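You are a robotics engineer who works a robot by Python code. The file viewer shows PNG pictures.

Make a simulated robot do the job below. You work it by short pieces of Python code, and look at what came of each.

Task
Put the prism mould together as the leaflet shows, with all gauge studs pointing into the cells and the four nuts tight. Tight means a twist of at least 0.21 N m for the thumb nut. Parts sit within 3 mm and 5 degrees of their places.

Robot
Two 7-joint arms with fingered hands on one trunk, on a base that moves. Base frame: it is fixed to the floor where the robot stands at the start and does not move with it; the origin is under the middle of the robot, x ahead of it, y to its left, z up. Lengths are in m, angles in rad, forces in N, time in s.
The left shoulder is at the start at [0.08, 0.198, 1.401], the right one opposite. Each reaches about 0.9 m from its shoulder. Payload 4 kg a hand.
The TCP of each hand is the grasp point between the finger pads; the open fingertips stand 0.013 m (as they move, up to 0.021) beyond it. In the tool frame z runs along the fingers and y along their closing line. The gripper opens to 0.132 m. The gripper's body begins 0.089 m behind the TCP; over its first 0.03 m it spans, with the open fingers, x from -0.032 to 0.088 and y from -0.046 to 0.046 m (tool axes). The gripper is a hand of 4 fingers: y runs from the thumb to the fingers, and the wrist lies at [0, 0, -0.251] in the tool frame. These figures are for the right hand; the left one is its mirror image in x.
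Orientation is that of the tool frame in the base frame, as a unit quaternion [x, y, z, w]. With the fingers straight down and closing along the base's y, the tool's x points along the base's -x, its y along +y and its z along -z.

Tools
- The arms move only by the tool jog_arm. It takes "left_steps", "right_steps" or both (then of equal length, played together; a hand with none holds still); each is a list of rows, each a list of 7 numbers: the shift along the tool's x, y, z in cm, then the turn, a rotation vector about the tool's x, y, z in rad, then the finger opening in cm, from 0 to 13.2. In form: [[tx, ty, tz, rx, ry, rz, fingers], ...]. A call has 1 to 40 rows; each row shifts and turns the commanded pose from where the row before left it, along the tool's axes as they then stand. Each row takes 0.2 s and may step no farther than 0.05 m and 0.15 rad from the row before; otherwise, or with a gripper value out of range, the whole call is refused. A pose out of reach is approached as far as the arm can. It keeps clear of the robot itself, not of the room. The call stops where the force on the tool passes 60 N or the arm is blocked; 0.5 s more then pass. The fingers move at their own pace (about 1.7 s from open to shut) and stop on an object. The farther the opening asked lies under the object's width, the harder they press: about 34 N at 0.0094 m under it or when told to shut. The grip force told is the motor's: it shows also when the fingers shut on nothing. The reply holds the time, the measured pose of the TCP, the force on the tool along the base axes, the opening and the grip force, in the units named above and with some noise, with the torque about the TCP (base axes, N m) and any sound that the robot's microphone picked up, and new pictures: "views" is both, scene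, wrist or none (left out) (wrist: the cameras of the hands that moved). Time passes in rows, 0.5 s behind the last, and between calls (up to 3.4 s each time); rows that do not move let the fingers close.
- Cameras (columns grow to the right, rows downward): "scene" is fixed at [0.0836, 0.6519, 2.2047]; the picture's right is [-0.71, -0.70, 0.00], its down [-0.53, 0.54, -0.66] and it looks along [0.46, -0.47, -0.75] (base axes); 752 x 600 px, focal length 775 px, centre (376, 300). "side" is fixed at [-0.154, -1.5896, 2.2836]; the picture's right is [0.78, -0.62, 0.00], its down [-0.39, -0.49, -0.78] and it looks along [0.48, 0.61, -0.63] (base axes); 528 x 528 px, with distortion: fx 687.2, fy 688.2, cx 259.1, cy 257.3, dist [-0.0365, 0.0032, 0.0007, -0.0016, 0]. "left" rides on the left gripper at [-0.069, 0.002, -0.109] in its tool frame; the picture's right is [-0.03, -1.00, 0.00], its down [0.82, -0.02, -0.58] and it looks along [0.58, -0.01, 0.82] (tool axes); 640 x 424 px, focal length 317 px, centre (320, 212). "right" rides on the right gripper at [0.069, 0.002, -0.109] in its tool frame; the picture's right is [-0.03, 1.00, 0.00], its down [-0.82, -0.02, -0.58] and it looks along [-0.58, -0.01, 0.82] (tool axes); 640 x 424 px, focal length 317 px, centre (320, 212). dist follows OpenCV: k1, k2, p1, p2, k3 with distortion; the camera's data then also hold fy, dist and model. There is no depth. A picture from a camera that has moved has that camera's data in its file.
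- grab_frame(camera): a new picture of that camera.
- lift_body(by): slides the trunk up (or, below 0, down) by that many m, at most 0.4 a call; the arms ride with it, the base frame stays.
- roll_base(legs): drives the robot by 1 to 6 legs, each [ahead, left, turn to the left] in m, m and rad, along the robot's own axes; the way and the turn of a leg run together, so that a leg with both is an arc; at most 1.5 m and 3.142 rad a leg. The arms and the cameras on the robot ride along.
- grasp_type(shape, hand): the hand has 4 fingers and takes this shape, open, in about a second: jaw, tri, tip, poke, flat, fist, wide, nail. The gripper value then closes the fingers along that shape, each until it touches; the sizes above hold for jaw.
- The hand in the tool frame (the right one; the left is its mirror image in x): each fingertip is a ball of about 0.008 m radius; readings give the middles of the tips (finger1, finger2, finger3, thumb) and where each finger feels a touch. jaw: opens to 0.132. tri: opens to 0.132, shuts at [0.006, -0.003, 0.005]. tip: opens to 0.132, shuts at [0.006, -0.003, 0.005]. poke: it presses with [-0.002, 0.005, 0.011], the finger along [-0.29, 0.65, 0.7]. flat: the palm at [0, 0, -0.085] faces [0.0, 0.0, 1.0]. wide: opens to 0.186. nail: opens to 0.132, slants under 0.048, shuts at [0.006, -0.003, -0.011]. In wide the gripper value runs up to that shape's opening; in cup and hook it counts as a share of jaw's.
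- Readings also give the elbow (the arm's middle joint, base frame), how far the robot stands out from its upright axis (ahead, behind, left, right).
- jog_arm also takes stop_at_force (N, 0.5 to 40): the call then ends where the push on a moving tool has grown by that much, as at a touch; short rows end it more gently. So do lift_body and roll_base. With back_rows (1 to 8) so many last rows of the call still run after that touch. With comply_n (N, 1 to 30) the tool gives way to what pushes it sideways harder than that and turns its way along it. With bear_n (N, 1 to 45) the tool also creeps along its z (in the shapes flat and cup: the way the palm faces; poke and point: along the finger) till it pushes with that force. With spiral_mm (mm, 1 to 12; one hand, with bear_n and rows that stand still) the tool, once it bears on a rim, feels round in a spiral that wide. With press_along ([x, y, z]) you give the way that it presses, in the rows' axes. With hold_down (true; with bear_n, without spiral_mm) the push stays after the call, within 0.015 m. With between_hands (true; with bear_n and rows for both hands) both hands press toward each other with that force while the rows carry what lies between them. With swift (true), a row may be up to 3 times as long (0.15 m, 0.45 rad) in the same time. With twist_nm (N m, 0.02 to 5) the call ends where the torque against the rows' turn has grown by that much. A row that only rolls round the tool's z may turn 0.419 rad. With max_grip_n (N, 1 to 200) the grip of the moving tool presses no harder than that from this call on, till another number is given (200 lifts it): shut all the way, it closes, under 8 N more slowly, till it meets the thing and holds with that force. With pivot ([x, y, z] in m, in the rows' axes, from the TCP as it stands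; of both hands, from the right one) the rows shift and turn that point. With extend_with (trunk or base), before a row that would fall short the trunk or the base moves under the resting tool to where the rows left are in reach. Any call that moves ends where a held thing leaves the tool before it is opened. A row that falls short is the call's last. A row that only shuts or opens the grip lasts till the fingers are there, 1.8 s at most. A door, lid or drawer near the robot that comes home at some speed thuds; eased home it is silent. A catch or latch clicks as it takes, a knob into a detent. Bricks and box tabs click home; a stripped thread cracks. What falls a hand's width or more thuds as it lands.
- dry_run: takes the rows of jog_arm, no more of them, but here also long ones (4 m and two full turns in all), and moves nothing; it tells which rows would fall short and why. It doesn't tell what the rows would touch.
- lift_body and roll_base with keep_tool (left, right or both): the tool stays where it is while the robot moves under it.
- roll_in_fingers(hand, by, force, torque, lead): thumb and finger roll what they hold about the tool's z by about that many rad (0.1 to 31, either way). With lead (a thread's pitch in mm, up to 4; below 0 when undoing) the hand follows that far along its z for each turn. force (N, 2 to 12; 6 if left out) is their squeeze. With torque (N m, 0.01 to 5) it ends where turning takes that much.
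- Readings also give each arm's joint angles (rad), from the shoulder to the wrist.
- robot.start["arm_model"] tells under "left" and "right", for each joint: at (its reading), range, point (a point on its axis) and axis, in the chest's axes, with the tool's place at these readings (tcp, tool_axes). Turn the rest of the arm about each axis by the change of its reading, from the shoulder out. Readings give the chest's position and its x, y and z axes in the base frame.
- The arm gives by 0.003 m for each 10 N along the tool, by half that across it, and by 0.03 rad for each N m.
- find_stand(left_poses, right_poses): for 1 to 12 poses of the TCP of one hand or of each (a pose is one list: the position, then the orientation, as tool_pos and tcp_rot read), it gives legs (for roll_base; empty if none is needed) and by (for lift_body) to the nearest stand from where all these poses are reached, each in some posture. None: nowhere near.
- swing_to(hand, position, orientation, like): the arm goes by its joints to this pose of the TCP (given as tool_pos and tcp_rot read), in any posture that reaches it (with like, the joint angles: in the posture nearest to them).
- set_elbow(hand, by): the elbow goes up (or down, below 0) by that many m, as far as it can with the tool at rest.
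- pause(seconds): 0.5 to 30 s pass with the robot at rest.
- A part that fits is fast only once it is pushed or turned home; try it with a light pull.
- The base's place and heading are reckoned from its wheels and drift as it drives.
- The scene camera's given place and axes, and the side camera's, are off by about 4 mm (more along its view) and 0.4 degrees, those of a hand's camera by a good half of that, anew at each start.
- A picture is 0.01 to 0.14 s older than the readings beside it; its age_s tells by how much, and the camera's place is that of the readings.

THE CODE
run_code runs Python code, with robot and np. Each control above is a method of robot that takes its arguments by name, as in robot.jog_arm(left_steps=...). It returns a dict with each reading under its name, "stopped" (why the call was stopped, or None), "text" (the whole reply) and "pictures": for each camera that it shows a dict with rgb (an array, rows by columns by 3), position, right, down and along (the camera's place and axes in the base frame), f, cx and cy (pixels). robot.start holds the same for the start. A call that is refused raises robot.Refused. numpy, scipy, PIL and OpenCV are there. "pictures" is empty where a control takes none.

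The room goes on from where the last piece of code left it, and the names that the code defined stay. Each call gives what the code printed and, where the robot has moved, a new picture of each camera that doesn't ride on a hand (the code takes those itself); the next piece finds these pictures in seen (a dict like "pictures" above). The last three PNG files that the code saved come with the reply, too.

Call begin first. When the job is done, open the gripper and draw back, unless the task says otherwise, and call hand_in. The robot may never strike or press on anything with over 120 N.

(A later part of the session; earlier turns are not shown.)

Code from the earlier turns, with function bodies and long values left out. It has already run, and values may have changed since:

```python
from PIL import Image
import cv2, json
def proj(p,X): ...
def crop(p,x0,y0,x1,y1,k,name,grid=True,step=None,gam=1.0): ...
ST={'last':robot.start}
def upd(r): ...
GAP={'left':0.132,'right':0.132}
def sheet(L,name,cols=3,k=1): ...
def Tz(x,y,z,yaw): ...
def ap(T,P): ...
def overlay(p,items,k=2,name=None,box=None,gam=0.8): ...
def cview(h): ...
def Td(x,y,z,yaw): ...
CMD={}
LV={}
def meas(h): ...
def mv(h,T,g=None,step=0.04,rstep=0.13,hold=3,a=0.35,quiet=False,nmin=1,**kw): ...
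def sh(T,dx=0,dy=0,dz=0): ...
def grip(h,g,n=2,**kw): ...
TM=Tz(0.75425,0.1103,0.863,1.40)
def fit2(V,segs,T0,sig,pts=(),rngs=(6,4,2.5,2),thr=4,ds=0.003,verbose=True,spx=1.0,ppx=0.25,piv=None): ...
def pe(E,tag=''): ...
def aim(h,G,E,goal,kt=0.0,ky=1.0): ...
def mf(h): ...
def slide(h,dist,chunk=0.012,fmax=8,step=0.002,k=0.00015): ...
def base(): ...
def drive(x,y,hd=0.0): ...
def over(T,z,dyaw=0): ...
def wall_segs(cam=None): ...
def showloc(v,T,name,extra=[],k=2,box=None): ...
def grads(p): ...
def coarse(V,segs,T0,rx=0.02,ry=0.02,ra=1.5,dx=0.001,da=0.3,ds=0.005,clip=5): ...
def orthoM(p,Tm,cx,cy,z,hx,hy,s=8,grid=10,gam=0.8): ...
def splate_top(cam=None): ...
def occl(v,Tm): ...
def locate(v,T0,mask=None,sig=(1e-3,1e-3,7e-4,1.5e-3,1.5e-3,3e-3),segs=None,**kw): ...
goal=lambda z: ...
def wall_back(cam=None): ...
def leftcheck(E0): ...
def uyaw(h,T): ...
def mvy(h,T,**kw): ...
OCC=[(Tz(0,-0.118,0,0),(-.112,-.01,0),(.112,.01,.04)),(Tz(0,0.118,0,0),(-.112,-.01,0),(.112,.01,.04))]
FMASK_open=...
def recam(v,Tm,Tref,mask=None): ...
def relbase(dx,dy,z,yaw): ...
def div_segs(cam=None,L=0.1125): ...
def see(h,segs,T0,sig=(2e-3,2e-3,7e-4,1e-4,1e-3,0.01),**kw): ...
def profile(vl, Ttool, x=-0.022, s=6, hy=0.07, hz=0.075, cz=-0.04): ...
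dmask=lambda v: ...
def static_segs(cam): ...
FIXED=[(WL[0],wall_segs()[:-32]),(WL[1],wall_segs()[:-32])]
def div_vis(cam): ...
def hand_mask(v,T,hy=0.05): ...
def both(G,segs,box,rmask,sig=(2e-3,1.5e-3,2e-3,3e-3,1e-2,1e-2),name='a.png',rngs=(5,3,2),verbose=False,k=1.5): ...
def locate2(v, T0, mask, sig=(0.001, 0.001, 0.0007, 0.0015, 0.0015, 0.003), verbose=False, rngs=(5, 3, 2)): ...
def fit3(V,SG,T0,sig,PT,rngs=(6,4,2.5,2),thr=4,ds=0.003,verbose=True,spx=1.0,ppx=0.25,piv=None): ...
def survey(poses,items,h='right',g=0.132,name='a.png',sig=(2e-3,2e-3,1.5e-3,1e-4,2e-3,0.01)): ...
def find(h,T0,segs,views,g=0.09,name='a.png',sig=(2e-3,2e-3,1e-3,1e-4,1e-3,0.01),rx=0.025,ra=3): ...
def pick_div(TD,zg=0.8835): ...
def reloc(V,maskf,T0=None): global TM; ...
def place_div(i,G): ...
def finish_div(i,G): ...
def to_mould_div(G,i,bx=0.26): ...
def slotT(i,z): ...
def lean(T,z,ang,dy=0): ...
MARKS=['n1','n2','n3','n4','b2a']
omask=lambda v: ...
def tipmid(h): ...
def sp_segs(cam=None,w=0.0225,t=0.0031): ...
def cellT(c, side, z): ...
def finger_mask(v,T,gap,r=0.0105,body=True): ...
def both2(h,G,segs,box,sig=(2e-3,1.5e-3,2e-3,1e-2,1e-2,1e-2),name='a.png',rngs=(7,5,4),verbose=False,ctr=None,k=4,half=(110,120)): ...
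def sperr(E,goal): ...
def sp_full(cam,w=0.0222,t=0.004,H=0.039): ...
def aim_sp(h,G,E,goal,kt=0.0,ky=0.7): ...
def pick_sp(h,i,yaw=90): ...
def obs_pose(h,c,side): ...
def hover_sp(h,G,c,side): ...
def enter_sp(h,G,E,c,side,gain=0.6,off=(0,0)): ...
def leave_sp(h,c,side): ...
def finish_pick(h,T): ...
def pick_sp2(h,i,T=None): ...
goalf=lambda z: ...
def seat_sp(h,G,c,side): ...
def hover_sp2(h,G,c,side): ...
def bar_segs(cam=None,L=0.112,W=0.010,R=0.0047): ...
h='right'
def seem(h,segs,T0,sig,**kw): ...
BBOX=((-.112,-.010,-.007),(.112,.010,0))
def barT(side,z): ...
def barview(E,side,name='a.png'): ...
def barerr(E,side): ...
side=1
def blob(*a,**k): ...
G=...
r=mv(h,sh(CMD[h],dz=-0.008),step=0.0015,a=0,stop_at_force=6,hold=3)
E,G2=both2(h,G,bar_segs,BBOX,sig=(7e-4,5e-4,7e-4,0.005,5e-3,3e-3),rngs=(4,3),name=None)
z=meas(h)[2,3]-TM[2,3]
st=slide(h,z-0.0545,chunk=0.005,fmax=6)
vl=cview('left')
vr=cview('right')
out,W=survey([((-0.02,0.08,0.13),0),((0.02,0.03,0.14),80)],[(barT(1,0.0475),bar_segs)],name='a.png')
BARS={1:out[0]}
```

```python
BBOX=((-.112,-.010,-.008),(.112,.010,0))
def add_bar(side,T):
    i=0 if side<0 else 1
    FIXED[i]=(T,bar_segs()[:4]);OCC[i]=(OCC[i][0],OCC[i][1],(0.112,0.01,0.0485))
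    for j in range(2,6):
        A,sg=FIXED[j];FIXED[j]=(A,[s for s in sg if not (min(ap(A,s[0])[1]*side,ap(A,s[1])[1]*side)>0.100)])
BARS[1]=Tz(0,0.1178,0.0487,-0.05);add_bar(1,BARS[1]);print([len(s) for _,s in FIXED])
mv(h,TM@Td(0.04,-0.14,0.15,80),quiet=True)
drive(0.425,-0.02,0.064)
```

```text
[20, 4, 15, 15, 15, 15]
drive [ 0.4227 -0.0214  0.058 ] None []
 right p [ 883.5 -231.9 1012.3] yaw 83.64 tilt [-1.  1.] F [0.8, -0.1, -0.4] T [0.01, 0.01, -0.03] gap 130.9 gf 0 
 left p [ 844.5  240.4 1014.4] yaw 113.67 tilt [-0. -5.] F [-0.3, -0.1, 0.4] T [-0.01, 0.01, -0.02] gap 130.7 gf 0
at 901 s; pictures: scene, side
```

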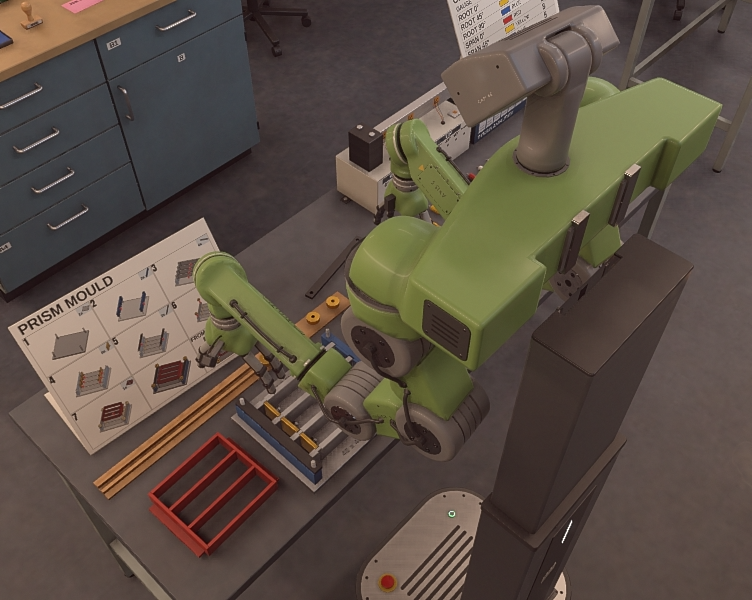

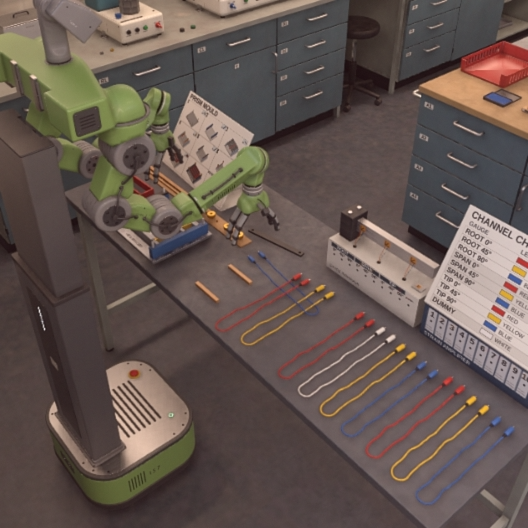

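```python
MARKS=[m for m in MARKS if m!='b2a']
T0=TM@Tz(0.2651,-0.303,-0.0056,101.6)
V=[]
for T_ in (TM@Td(0.21,-0.31,0.10,11.6),TM@Td(0.24,-0.31,0.13,60),TM@Td(0.27,-0.33,0.09,101.6)):
    mvy('right',T_,hold=4,quiet=True);V.append(dict(cview('right'),mask=FMASK_open))
Tb=coarse(V,bar_segs,T0,rx=0.02,ry=0.02,ra=2,da=0.4)
Tb=fit2(V,bar_segs,Tb,(2e-3,2e-3,1.5e-3,2e-3,2e-3,0.01),rngs=(4,3,2));pe(np.linalg.inv(TM)@Tb,'bar2');print(Tb[:3,3])
sheet([overlay(w,[(Tb,bar_segs)],k=1.5) for w in V],'a.png',cols=2)
```

```text
coarse (np.float64(1269.4280469145197), array([ 0.   , -0.001,  0.   ]), np.float64(-0.40000000000000036))
  fit: n 273 pts 0 inl 236 med 0.18 dx mm [-0.32  0.57  0.1 ] deg [ 0.   -0.02  0.46] sd [0.15 0.09 0.19 0.11 0.1  0.06]
bar2 [ 265.58 -303.22   -5.5 ] [  0.02  -0.01 101.66]
[ 1.0319 -0.1544  0.8574]
at 908 s; pictures: scene, side, a.png
```

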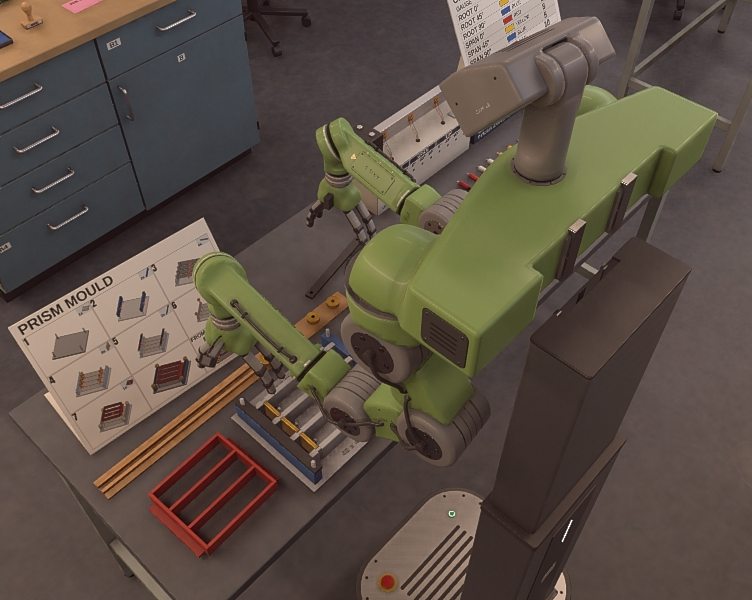

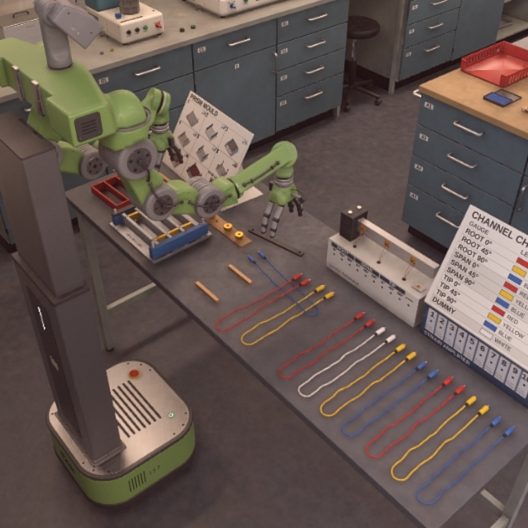

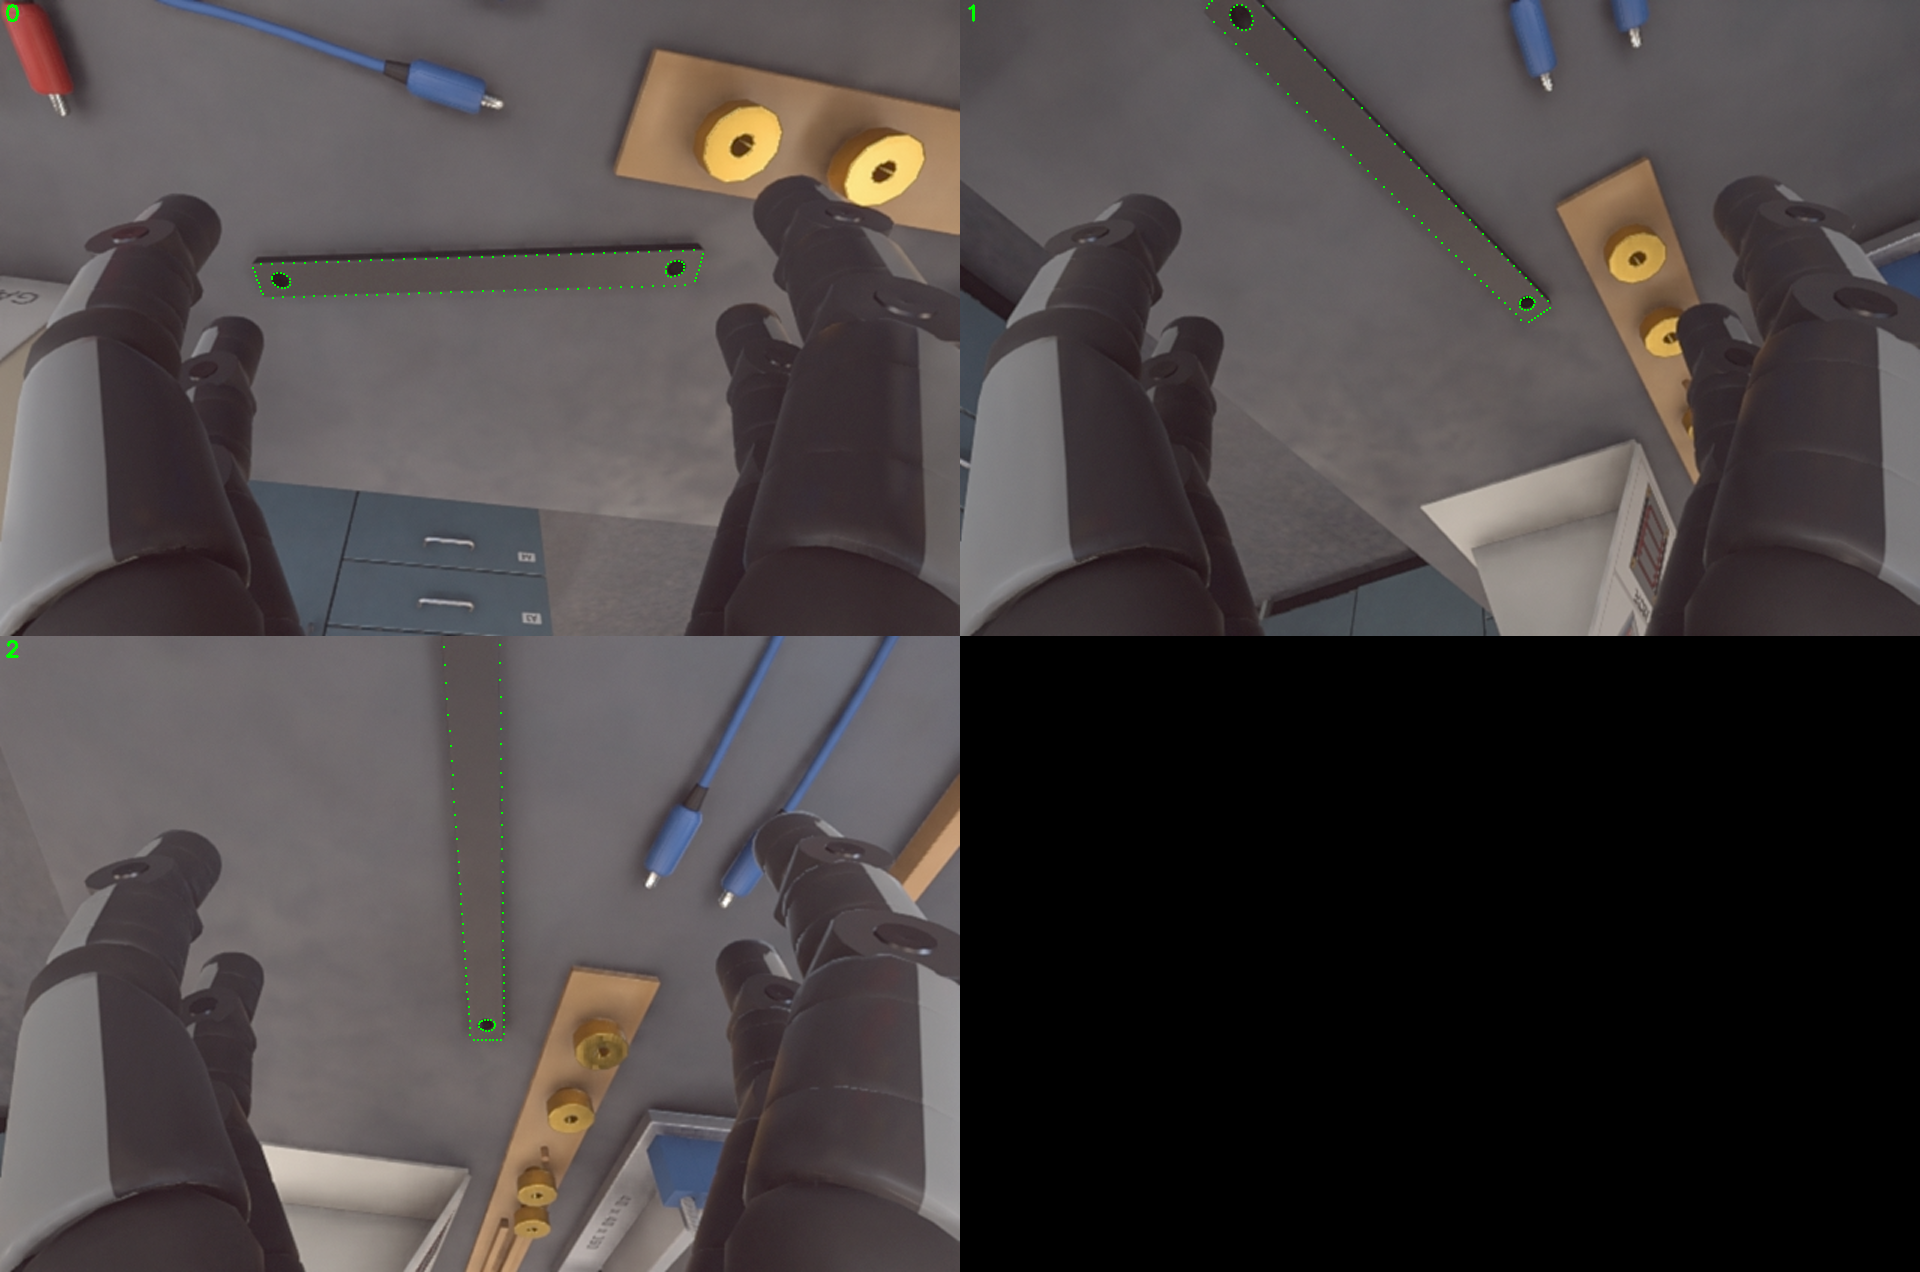

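```python
mv(h,over(Tb,Tb[2,3]+0.05),g=0.036,quiet=True)
sg=(1.5e-3,1.5e-3,3e-4,1e-4,1e-3,0.005)
T,E=seem(h,bar_segs,Tb,sg,rngs=(6,4,3))
r=mv(h,over(T,T[2,3]+0.02),step=0.01,stop_at_force=4);T,E=seem(h,bar_segs,T,sg,rngs=(6,4,3))
for it in range(3):
    M=LV[h]['T'];d=T[:3,3]-M[:3,3];d[2]+=0.009
    r=mv(h,sh(CMD[h],*d),step=0.004,a=0,stop_at_force=4);assert not r['stopped']
    T,E=seem(h,bar_segs,T,sg,rngs=(6,4,3))
    if abs(E[0,3])<0.002 and abs(E[1,3])<0.001: break
r=mv(h,sh(CMD[h],dz=-0.008),step=0.001,a=0,stop_at_force=4);print(r['stopped'],mf(h),meas(h)[2,3]-T[2,3])
T,E=seem(h,bar_segs,T,sg,rngs=(6,4,3))
print([l for l in r['text'].split('\n') if l.startswith('right_finger') or l.startswith('right_touch')])
overlay(LV[h],[(T,bar_segs)],k=2,name='a.png')
```

```text
in tool [-1.32  1.03 48.64] yaw -0.18
 right p [1032.4 -154.6  879.3] yaw 105.58 tilt [ 1. -4.] F [0.0, 0.1, 0.1] T [0.0, 0.05, 0.0] gap 34.8 gf 0 
  in tool [-0.47  0.33 22.26] yaw -0.08
 right p [1032.2 -154.1  865.7] yaw 105.62 tilt [ 2. -1.] F [-0.5, 0.5, 0.0] T [-0.02, -0.01, 0.03] gap 34.8 gf 0 
  in tool [-1.63 -0.51  9.35] yaw -0.13
  >> stopped in row 4 (right hand): the force on the tool changed by as much as was asked; the commanded pose now lies on the row's line, as far along as the tool got
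 right p [1032.5 -155.3  865.2] yaw 105.61 tilt [ 1. -2.] F [0.1, -0.1, 0.3] T [-0.01, 0.0, 0.0] gap 36.2 gf 0 stopped in row 4 (right hand): the force on the tool changed by as much as was asked; the commanded pose now lies on the row's line, as far along as the tool got
stopped in row 4 (right hand): the force on the tool changed by as much as was asked; the commanded pose now lies on the row's line, as far along as the tool got [ 0.1 -0.1  0.3] 0.008213983007929304
  in tool [-1.47  0.14  8.32] yaw -0.11
['right_finger_gap: 0.0362', 'right_finger_force: 0.1', 'right_fingertips: [[0.0184, 0.0263, 0.0049], [-0.0179, 0.0252, 0.005], [-0.0184, -0.0257, 0.0052], [0.0178, -0.0265, 0.0046]]']
at 915 s; pictures: scene, side, a.png
```

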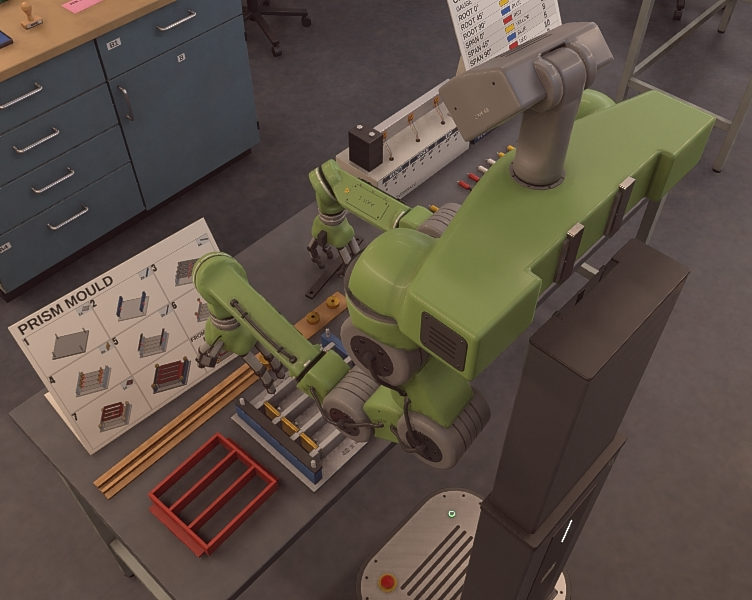

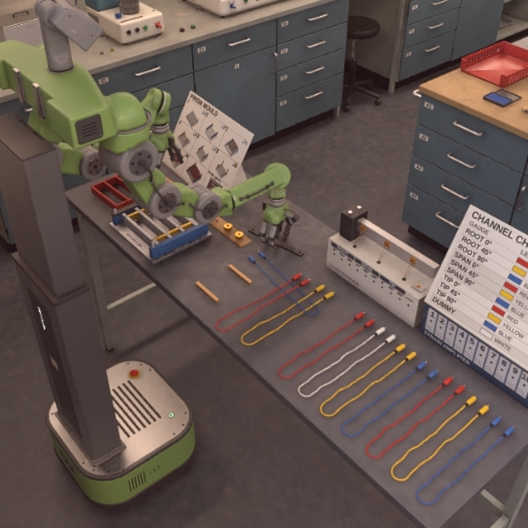

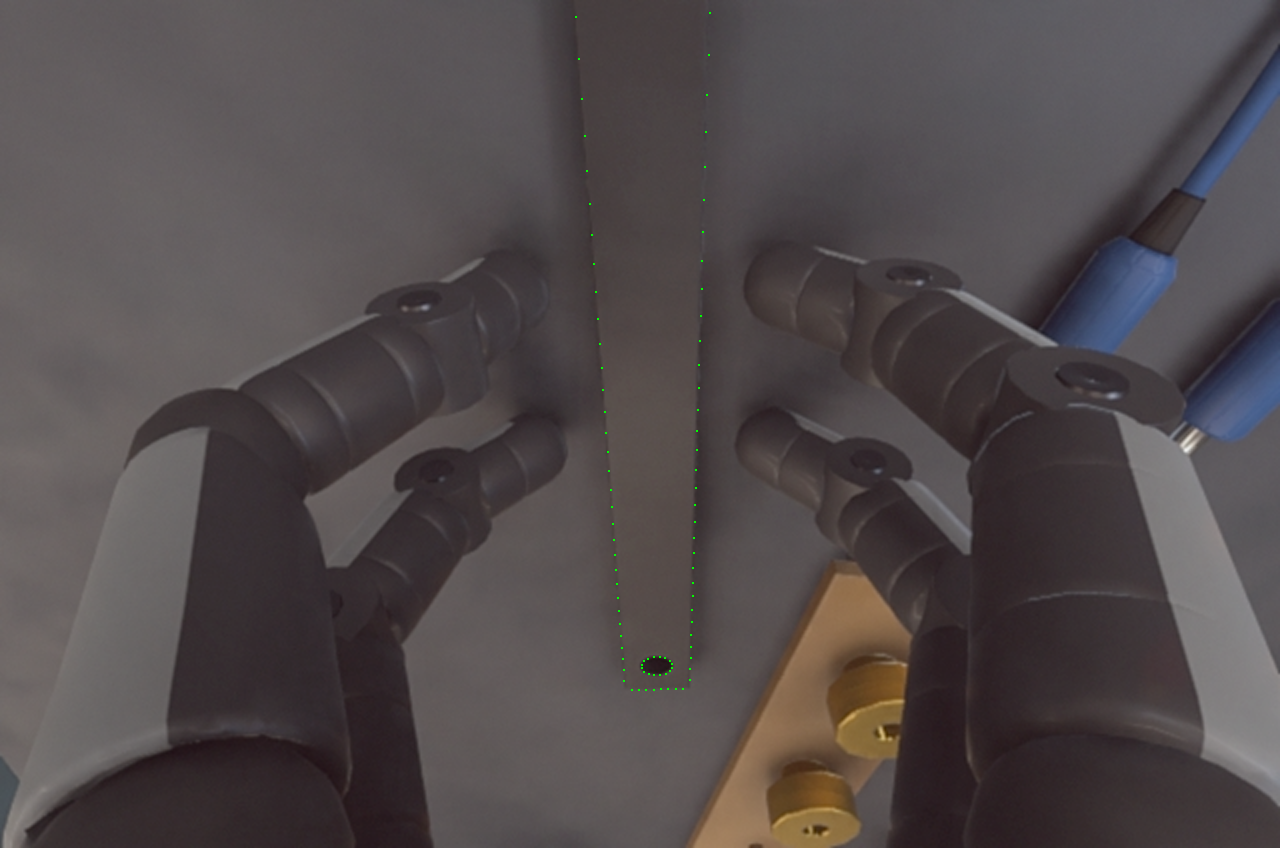

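```python
def ftxt(r,h='right'): print([l for l in r['text'].split('\n') if l.startswith(h+'_finger') or l.startswith(h+'_touch')])
r=mv(h,sh(CMD[h],dz=-0.0032),step=0.001,a=0,hold=4);print(mf(h),meas(h)[2,3]-T[2,3]);ftxt(r)
r=grip(h,0.026,n=3);print(mf(h),meas(h)[2,3]-T[2,3]);ftxt(r)
F=mf(h)[2]
if F<4: r=mv(h,sh(CMD[h],dz=-0.001),step=0.001,a=0,hold=4);print(mf(h),meas(h)[2,3]-T[2,3]);ftxt(r)
r=grip(h,0.0,n=4);print(mf(h),meas(h)[2,3]-T[2,3]);ftxt(r)
T,G=seem(h,bar_segs,T,(1e-3,1.5e-3,5e-4,0.01,3e-3,0.01),rngs=(6,4,3))
```

```text
right p [1032.5 -155.   864.9] yaw 105.68 tilt [ 2. -2.] F [-0.5, -1.3, 8.8] T [0.07, 0.15, -0.01] gap 36.2 gf 0 
[-0.67 -1.02  7.43] 0.008254927661593081
['right_finger_gap: 0.0362', 'right_finger_force: 0.0', 'right_fingertips: [[0.0184, 0.0263, 0.0049], [-0.0179, 0.0252, 0.005], [-0.0184, -0.0257, 0.0052], [0.0178, -0.0265, 0.0046]]', 'right_touch: [[0.0179, 0.0262, 0.0143], [-0.0192, 0.0255, 0.0138], [-0.0191, -0.0248, 0.0138], -]']
grip right p [1033.6 -153.6  864.7] yaw 105.59 tilt [ 5. -2.] F [-0.9, -0.1, 8.4] T [0.04, 0.04, 0.01] gap 27.1 gf 0 
[-0.45 -0.35  6.59] 0.00808587810703032
['right_finger_gap: 0.0271', 'right_finger_force: 0.0', 'right_fingertips: [[0.0177, 0.0228, 0.0058], [-0.0179, 0.0221, 0.0055], [-0.0178, -0.0222, 0.0067], [0.0178, -0.0241, 0.0061]]', 'right_touch: [[0.017, 0.0218, 0.0148], [-0.0191, 0.0212, 0.0153], [-0.0193, -0.0203, 0.0153], [0.017, -0.0277, 0.0155]]']
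grip right p [1032.3 -153.7  868. ] yaw 105.49 tilt [9. 1.] F [0.7, -0.4, 10.8] T [0.27, -0.07, -0.06] gap 13.6 gf 34 
[-0.61  0.11  8.64] 0.01134760874237195
['right_finger_gap: 0.0136', 'right_finger_force: 34.2', 'right_fingertips: [[0.0182, 0.0099, 0.002], [-0.0178, 0.0092, 0.0039], [-0.0177, -0.0134, 0.0043], [0.018, 0.0019, -0.0041]]', 'right_touch: [-, [-0.0221, 0.0086, 0.0108], [-0.0162, -0.0124, 0.0113], -]']
  in tool [-0.27 -2.39 10.91] yaw 0.99
at 921 s; pictures: scene, side
```

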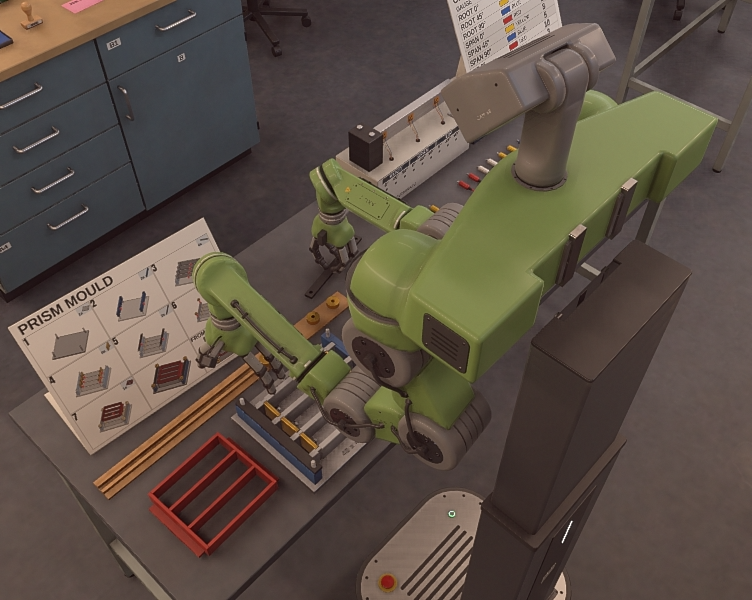

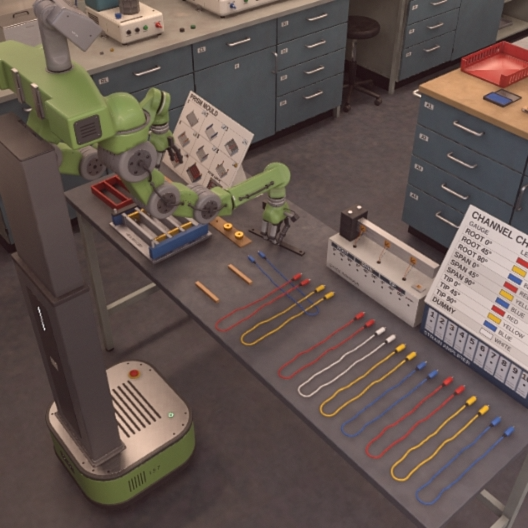

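```python
r=mv(h,sh(CMD[h],dz=0.006),step=0.002,a=0,hold=2);print(mf(h));ftxt(r)
grip(h,0.04,n=3)
mv(h,sh(CMD[h],dz=0.04),step=0.01,quiet=True)
T,E=seem(h,bar_segs,Tb,(2e-3,3e-3,3e-4,1e-4,1e-3,0.02),rngs=(12,8,4,3));pe(np.linalg.inv(Tb)@T,'moved')
a=overlay(LV[h],[(T,bar_segs)],k=1.5)
r=upd(robot.grasp_type(shape='nail',hand='right'));print(r['text'][:2500])
GAP[h]=0.132
b=crop(cview(h),0,0,640,424,1.5,None,grid=False)
Image.fromarray(np.hstack([a,b])).save('a.png')
```

```text
>> stopped in row 2 (right hand): the held thing left the tool; the commanded pose is now the measured one
 right p [1035.1 -152.8  867.9] yaw 105.51 tilt [9. 4.] F [-2.2, 0.0, 3.6] T [0.05, -0.02, -0.01] gap 12.7 gf 34 stopped in row 2 (right hand): the held thing left the tool; the commanded pose is now the measured one
[-2.2  0.   3.6]
['right_finger_gap: 0.0127', 'right_finger_force: 33.7', 'right_fingertips: [[0.0178, 0.0093, 0.0014], [-0.0178, 0.0092, 0.0039], [-0.0177, -0.0134, 0.0043], [0.0181, 0.001, -0.0023]]', 'right_touch: [-, [-0.0224, 0.0085, 0.0112], [-0.0163, -0.0118, 0.0128], -]']
grip right p [1034.5 -153.2  866.1] yaw 105.57 tilt [8. 2.] F [0.8, -0.3, -0.2] T [0.01, 0.03, 0.01] gap 40.2 gf 0 
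  in tool [-0.05 -3.43 48.52] yaw 0.89
moved [-0.54 -5.01 -0.12] [0.   0.   0.94]
t: 928.1
left_tool_pos: [0.8444, 0.2415, 1.0137]
left_tcp_rot: [0.837, -0.547, 0.002, 0.003]
left_ft_force: [0.2, 0.3, 0.1]
left_wrist_torque: [-0.01, 0.03, 0.04]
left_finger_gap: 0.1307
left_finger_force: 0.1
left_shape: jaw
left_fingertips: [[-0.0181, 0.0737, 0.0051], [0.0174, 0.0739, 0.0045], [0.0188, -0.074, 0.0047], [-0.0183, -0.0744, 0.0051]]
left_joint angles: [0.108, -0.538, 1.36, 1.183, 2.021, 2.674, -0.88]
left_elbow: [0.5528, 0.1935, 1.1705]
right_tool_pos: [1.0344, -0.1536, 0.9064]
right_tcp_rot: [0.796, -0.605, 0.002, -0.003]
right_ft_force: [-0.6, -0.4, -0.1]
right_wrist_torque: [-0.01, 0.02, -0.03]
right_finger_gap: 0.1243
right_finger_force: 0.1
right_shape: nail
right_fingertips: [[0.0182, 0.073, 0.006], [-0.0181, 0.0735, 0.0061], [-0.0182, -0.073, 0.0058], [0.0186, -0.0711, 0.0059]]
right_joint angles: [-0.051, 0.36, 0.483, 0.836, 2.452, 2.054, -0.852]
right_elbow: [0.722, -0.1913, 1.1629]
trunk travel left (down, up): [-0.812, 0.028]
robot x, y, heading: [0.4226, -0.0212, 0.06]
stands out: [0.685, 0.275, 0.327, 0.275]
chest position: [0.4284, -0.0191, 1.4033]
chest axes: [[0.9982, 0.0603, -0.0023], [-0.0603, 0.9982, -0.0001], [0.0023, 0.0003, 1.0]]
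at 928 s; pictures: scene, side, a.png
```

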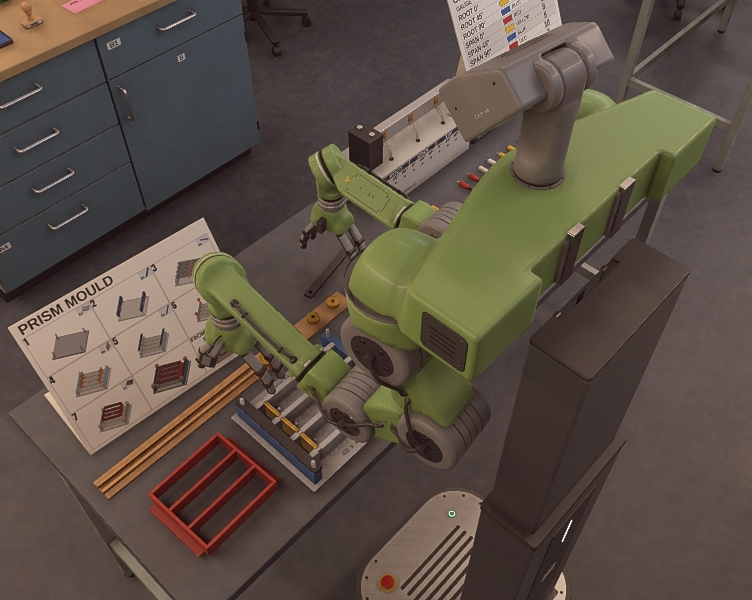

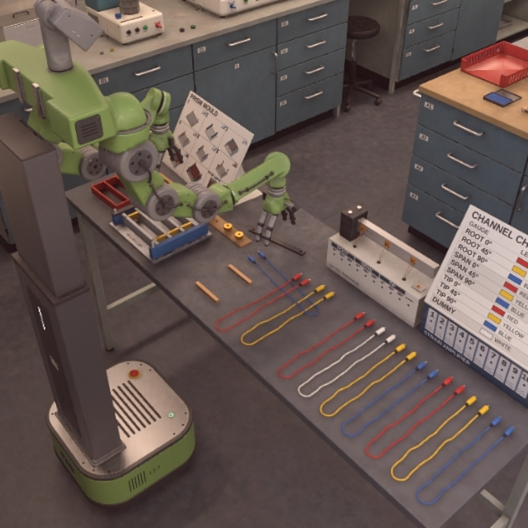

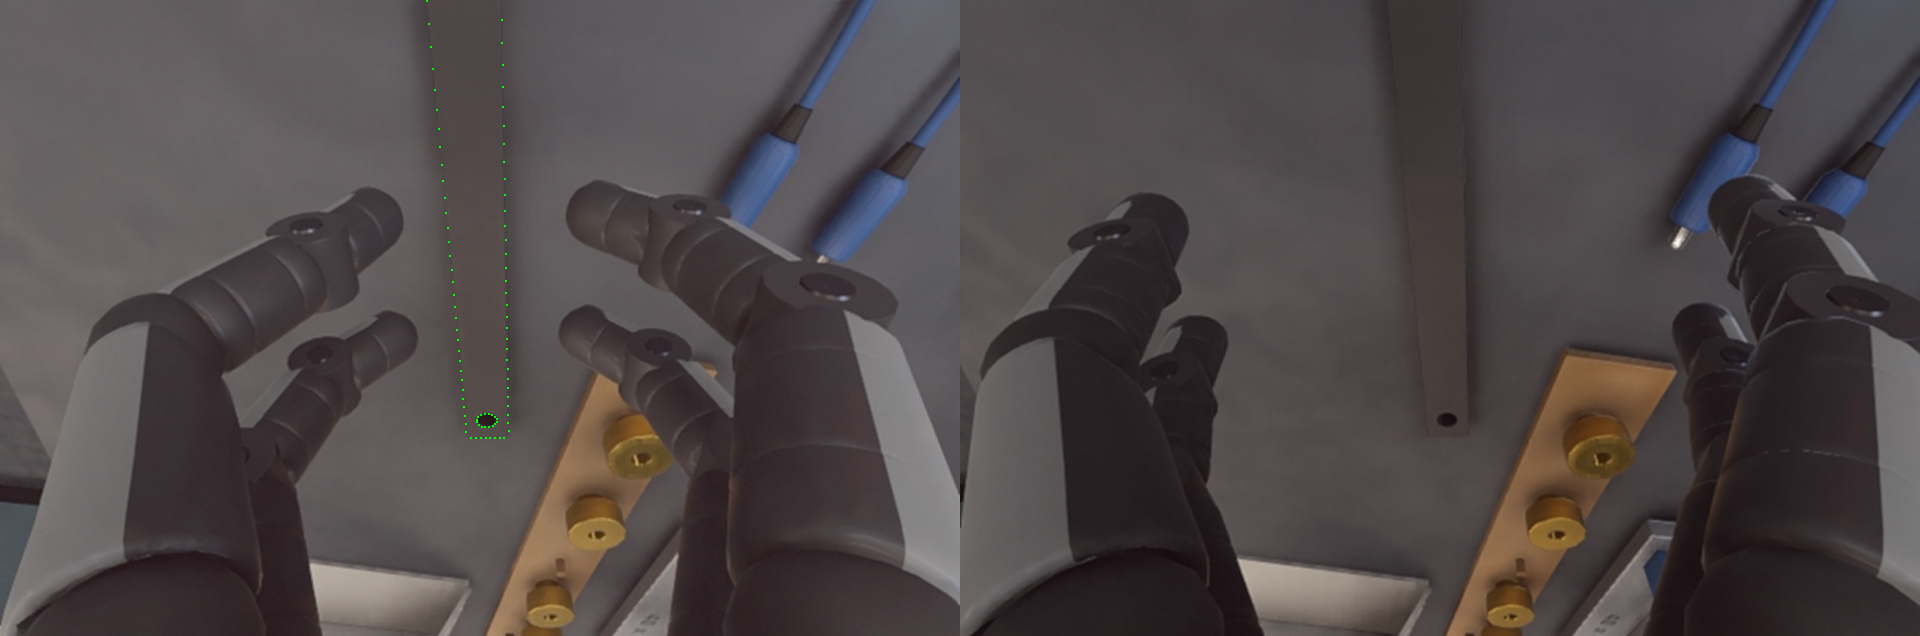

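```python
Tb=T;ims=[]
for g in (0.048,0.038,0.030,0.020,0.008):
    r=grip(h,g,n=4);ftxt(r);ims.append(crop(cview(h),0,0,640,424,1,None,grid=False))
r=grip(h,0.03,n=4);ftxt(r);ims.append(crop(cview(h),0,0,640,424,1,None,grid=False))
sheet(ims,'a.png',cols=3)
```

```text
grip right p [1033.6 -154.3  906. ] yaw 105.50 tilt [8. 2.] F [-0.8, 0.5, 0.4] T [0.01, -0.03, 0.0] gap 48.9 gf 0 
['right_finger_gap: 0.0489', 'right_finger_force: 0.0', 'right_fingertips: [[0.0186, 0.0318, -0.0112], [-0.0179, 0.0318, -0.0111], [-0.018, -0.0322, -0.0104], [0.0182, -0.0325, -0.0108]]']
grip right p [1033.6 -154.3  906. ] yaw 105.50 tilt [8. 2.] F [0.0, -0.5, 1.1] T [0.02, 0.02, 0.0] gap 37.1 gf 0 
['right_finger_gap: 0.0371', 'right_finger_force: 0.1', 'right_fingertips: [[0.0187, 0.027, -0.0096], [-0.0172, 0.0267, -0.0103], [-0.0179, -0.0261, -0.0116], [0.0182, -0.0266, -0.0113]]']
grip right p [1033.6 -154.3  906. ] yaw 105.50 tilt [8. 2.] F [-0.2, -0.2, 0.7] T [0.0, -0.01, 0.01] gap 29.1 gf 0 
['right_finger_gap: 0.0291', 'right_finger_force: 0.1', 'right_fingertips: [[0.0177, 0.0227, -0.0106], [-0.0181, 0.0228, -0.0107], [-0.0182, -0.022, -0.0107], [0.018, -0.0229, -0.0108]]']
grip right p [1033.6 -154.3  906. ] yaw 105.50 tilt [8. 2.] F [-0.4, 0.9, 0.2] T [-0.01, 0.01, -0.03] gap 20.0 gf 0 
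['right_finger_gap: 0.02', 'right_finger_force: 0.0', 'right_fingertips: [[0.0176, 0.0178, -0.0103], [-0.0182, 0.0168, -0.0108], [-0.0183, -0.0178, -0.0106], [0.017, -0.0177, -0.0107]]']
grip right p [1033.6 -154.3  906. ] yaw 105.50 tilt [8. 2.] F [-0.3, -0.6, -0.2] T [0.01, 0.0, 0.01] gap 7.5 gf 0 
['right_finger_gap: 0.0075', 'right_finger_force: 0.0', 'right_fingertips: [[0.0181, 0.0119, -0.0104], [-0.0184, 0.012, -0.0109], [-0.0175, -0.0125, -0.0104], [0.0189, -0.0121, -0.0102]]']
grip right p [1033.6 -154.3  906. ] yaw 105.50 tilt [8. 2.] F [-0.1, 0.2, -0.3] T [0.01, 0.03, 0.01] gap 27.9 gf 0 
['right_finger_gap: 0.0279', 'right_finger_force: 0.0', 'right_fingertips: [[0.0182, 0.0226, -0.0108], [-0.0177, 0.0229, -0.0104], [-0.0179, -0.0224, -0.0113], [0.0181, -0.0233, -0.0108]]']
at 938 s; pictures: scene, side, a.png
```

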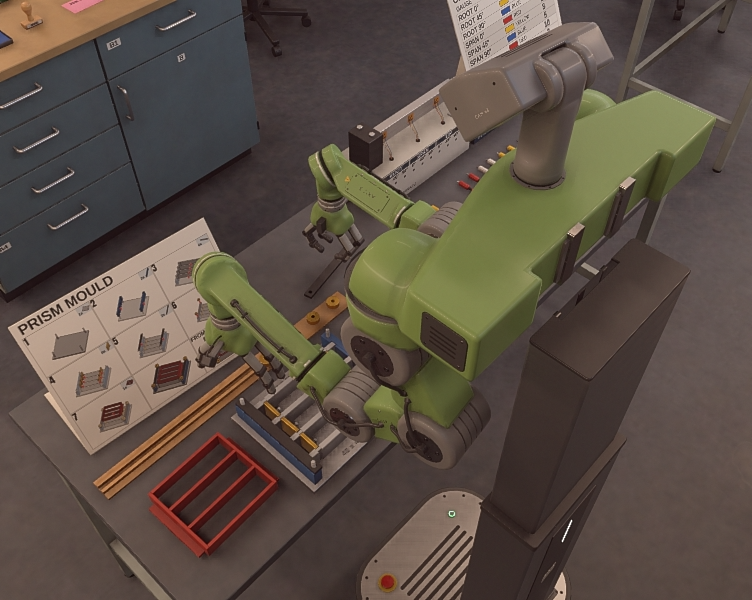

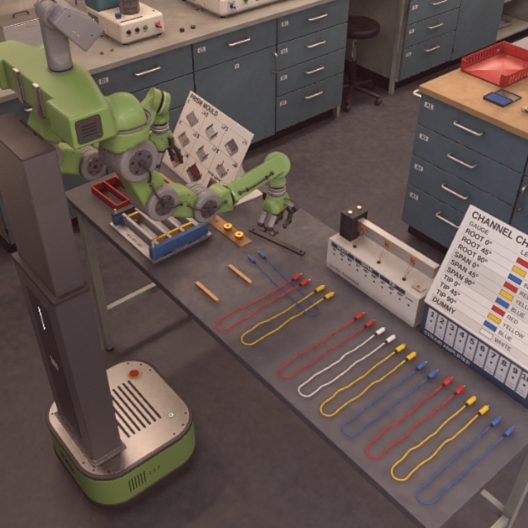

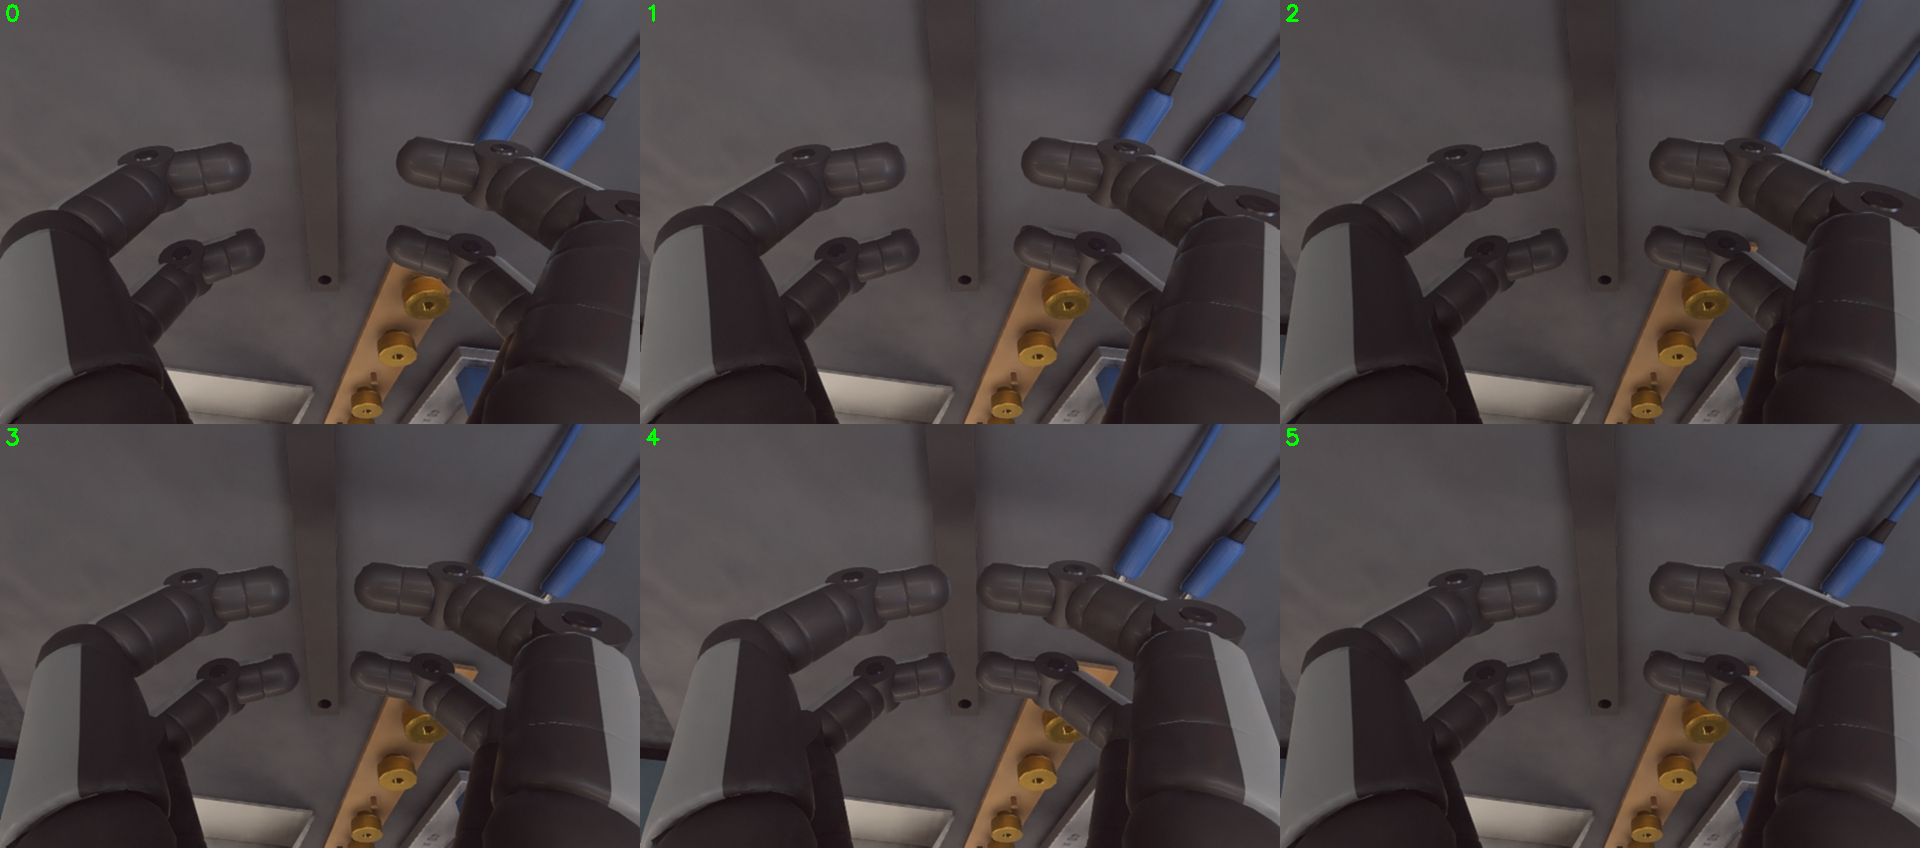

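```python
grip(h,0.032,n=3)
def nail_mask(v,T,gap,r=0.011):
    m=np.zeros((424,640),np.uint8)
    for sx in(1,-1):
        for sy in(1,-1):
            P=np.array([[sx*.018,sy*(gap/2+.007),-.0105],[sx*.018,sy*(gap/2+.030),-.017],[sx*.018,sy*(.050+gap*.33),-.045],[sx*.018,sy*.029,-.09]])
            Q=ap(T,np.vstack([np.linspace(P[i],P[i+1],10) for i in range(3)]));d=(Q-v['position'])@v['along']
            for q,dd in zip(Q,d):
                if dd>0.02:
                    u,w=proj(v,q)[0];cv2.circle(m,(int(u),int(w)),int(v['f']*r/dd+1),1,-1)
    return m>0
_fm_jaw=finger_mask
def seem(h,segs,T0,sig,**kw):
    v=LV[h];gap=ST['last'][h+'_finger_gap']
    m=nail_mask(v,v['T'],gap) if ST['last'][h+'_shape']=='nail' and gap<0.05 else _fm_jaw(v,v['T'],gap,body=False)
    LV[h]=dict(v,mask=m)
    return see(h,segs,T0,sig=sig,**kw)
r=mv(h,over(Tb,Tb[2,3]+0.015),step=0.01,stop_at_force=4);T,E=seem(h,bar_segs,Tb,sg,rngs=(6,4,3))
for it in range(3):
    M=LV[h]['T'];d=T[:3,3]-M[:3,3];d[2]+=0.004
    r=mv(h,sh(CMD[h],*d),step=0.004,a=0,stop_at_force=4);assert not r['stopped']
    T,E=seem(h,bar_segs,T,sg,rngs=(6,4,3))
    if abs(E[0,3])<0.002 and abs(E[1,3])<0.001: break
r=mv(h,sh(CMD[h],dz=-0.016),step=0.0012,a=0,stop_at_force=3);print(r['stopped'],mf(h),meas(h)[2,3]-T[2,3])
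T,E=seem(h,bar_segs,T,sg,rngs=(6,4,3));ftxt(r)
overlay(LV[h],[(T,bar_segs)],k=2,name='a.png')
```

```text
grip right p [1033.6 -154.3  906. ] yaw 105.50 tilt [8. 2.] F [-0.1, 0.5, 0.7] T [-0.01, -0.01, 0.04] gap 30.9 gf 0 
 right p [1037.7 -153.7  872.1] yaw 106.31 tilt [-1.  1.] F [-0.2, -0.5, -0.5] T [0.01, 0.02, -0.01] gap 31.0 gf 0 
  in tool [ 0.23  0.69 14.79] yaw -0.00
 right p [1037.  -154.7  860.7] yaw 106.26 tilt [-1.  1.] F [0.2, -0.3, 0.0] T [0.02, 0.05, 0.01] gap 31.0 gf 0 
  in tool [-2.11 -0.42  3.9 ] yaw 0.05
 right p [1035.3 -153.1  860.5] yaw 106.36 tilt [0. 1.] F [-0.3, -0.5, 0.2] T [0.01, -0.04, 0.01] gap 31.0 gf 0 
  in tool [-0.   -0.22  4.17] yaw 0.10
  >> stopped in row 15 (right hand): the force on the tool changed by as much as was asked; the commanded pose now lies on the row's line, as far along as the tool got
 right p [1036.3 -151.9  847.4] yaw 106.30 tilt [-0. -0.] F [0.5, -0.6, 0.8] T [-0.01, -0.02, -0.02] gap 31.1 gf 0 stopped in row 15 (right hand): the force on the tool changed by as much as was asked; the commanded pose now lies on the row's line, as far along as the tool got
stopped in row 15 (right hand): the force on the tool changed by as much as was asked; the commanded pose now lies on the row's line, as far along as the tool got [ 0.5 -0.6  0.8] -0.009186438815743436
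  in tool [-0.01 -0.41 -9.13] yaw 0.10
['right_finger_gap: 0.0311', 'right_finger_force: 0.0', 'right_fingertips: [[0.0183, 0.0244, -0.0106], [-0.0183, 0.0245, -0.0099], [-0.0179, -0.0237, -0.0105], [0.0186, -0.0243, -0.0105]]']
at 947 s; pictures: scene, side, a.png
```

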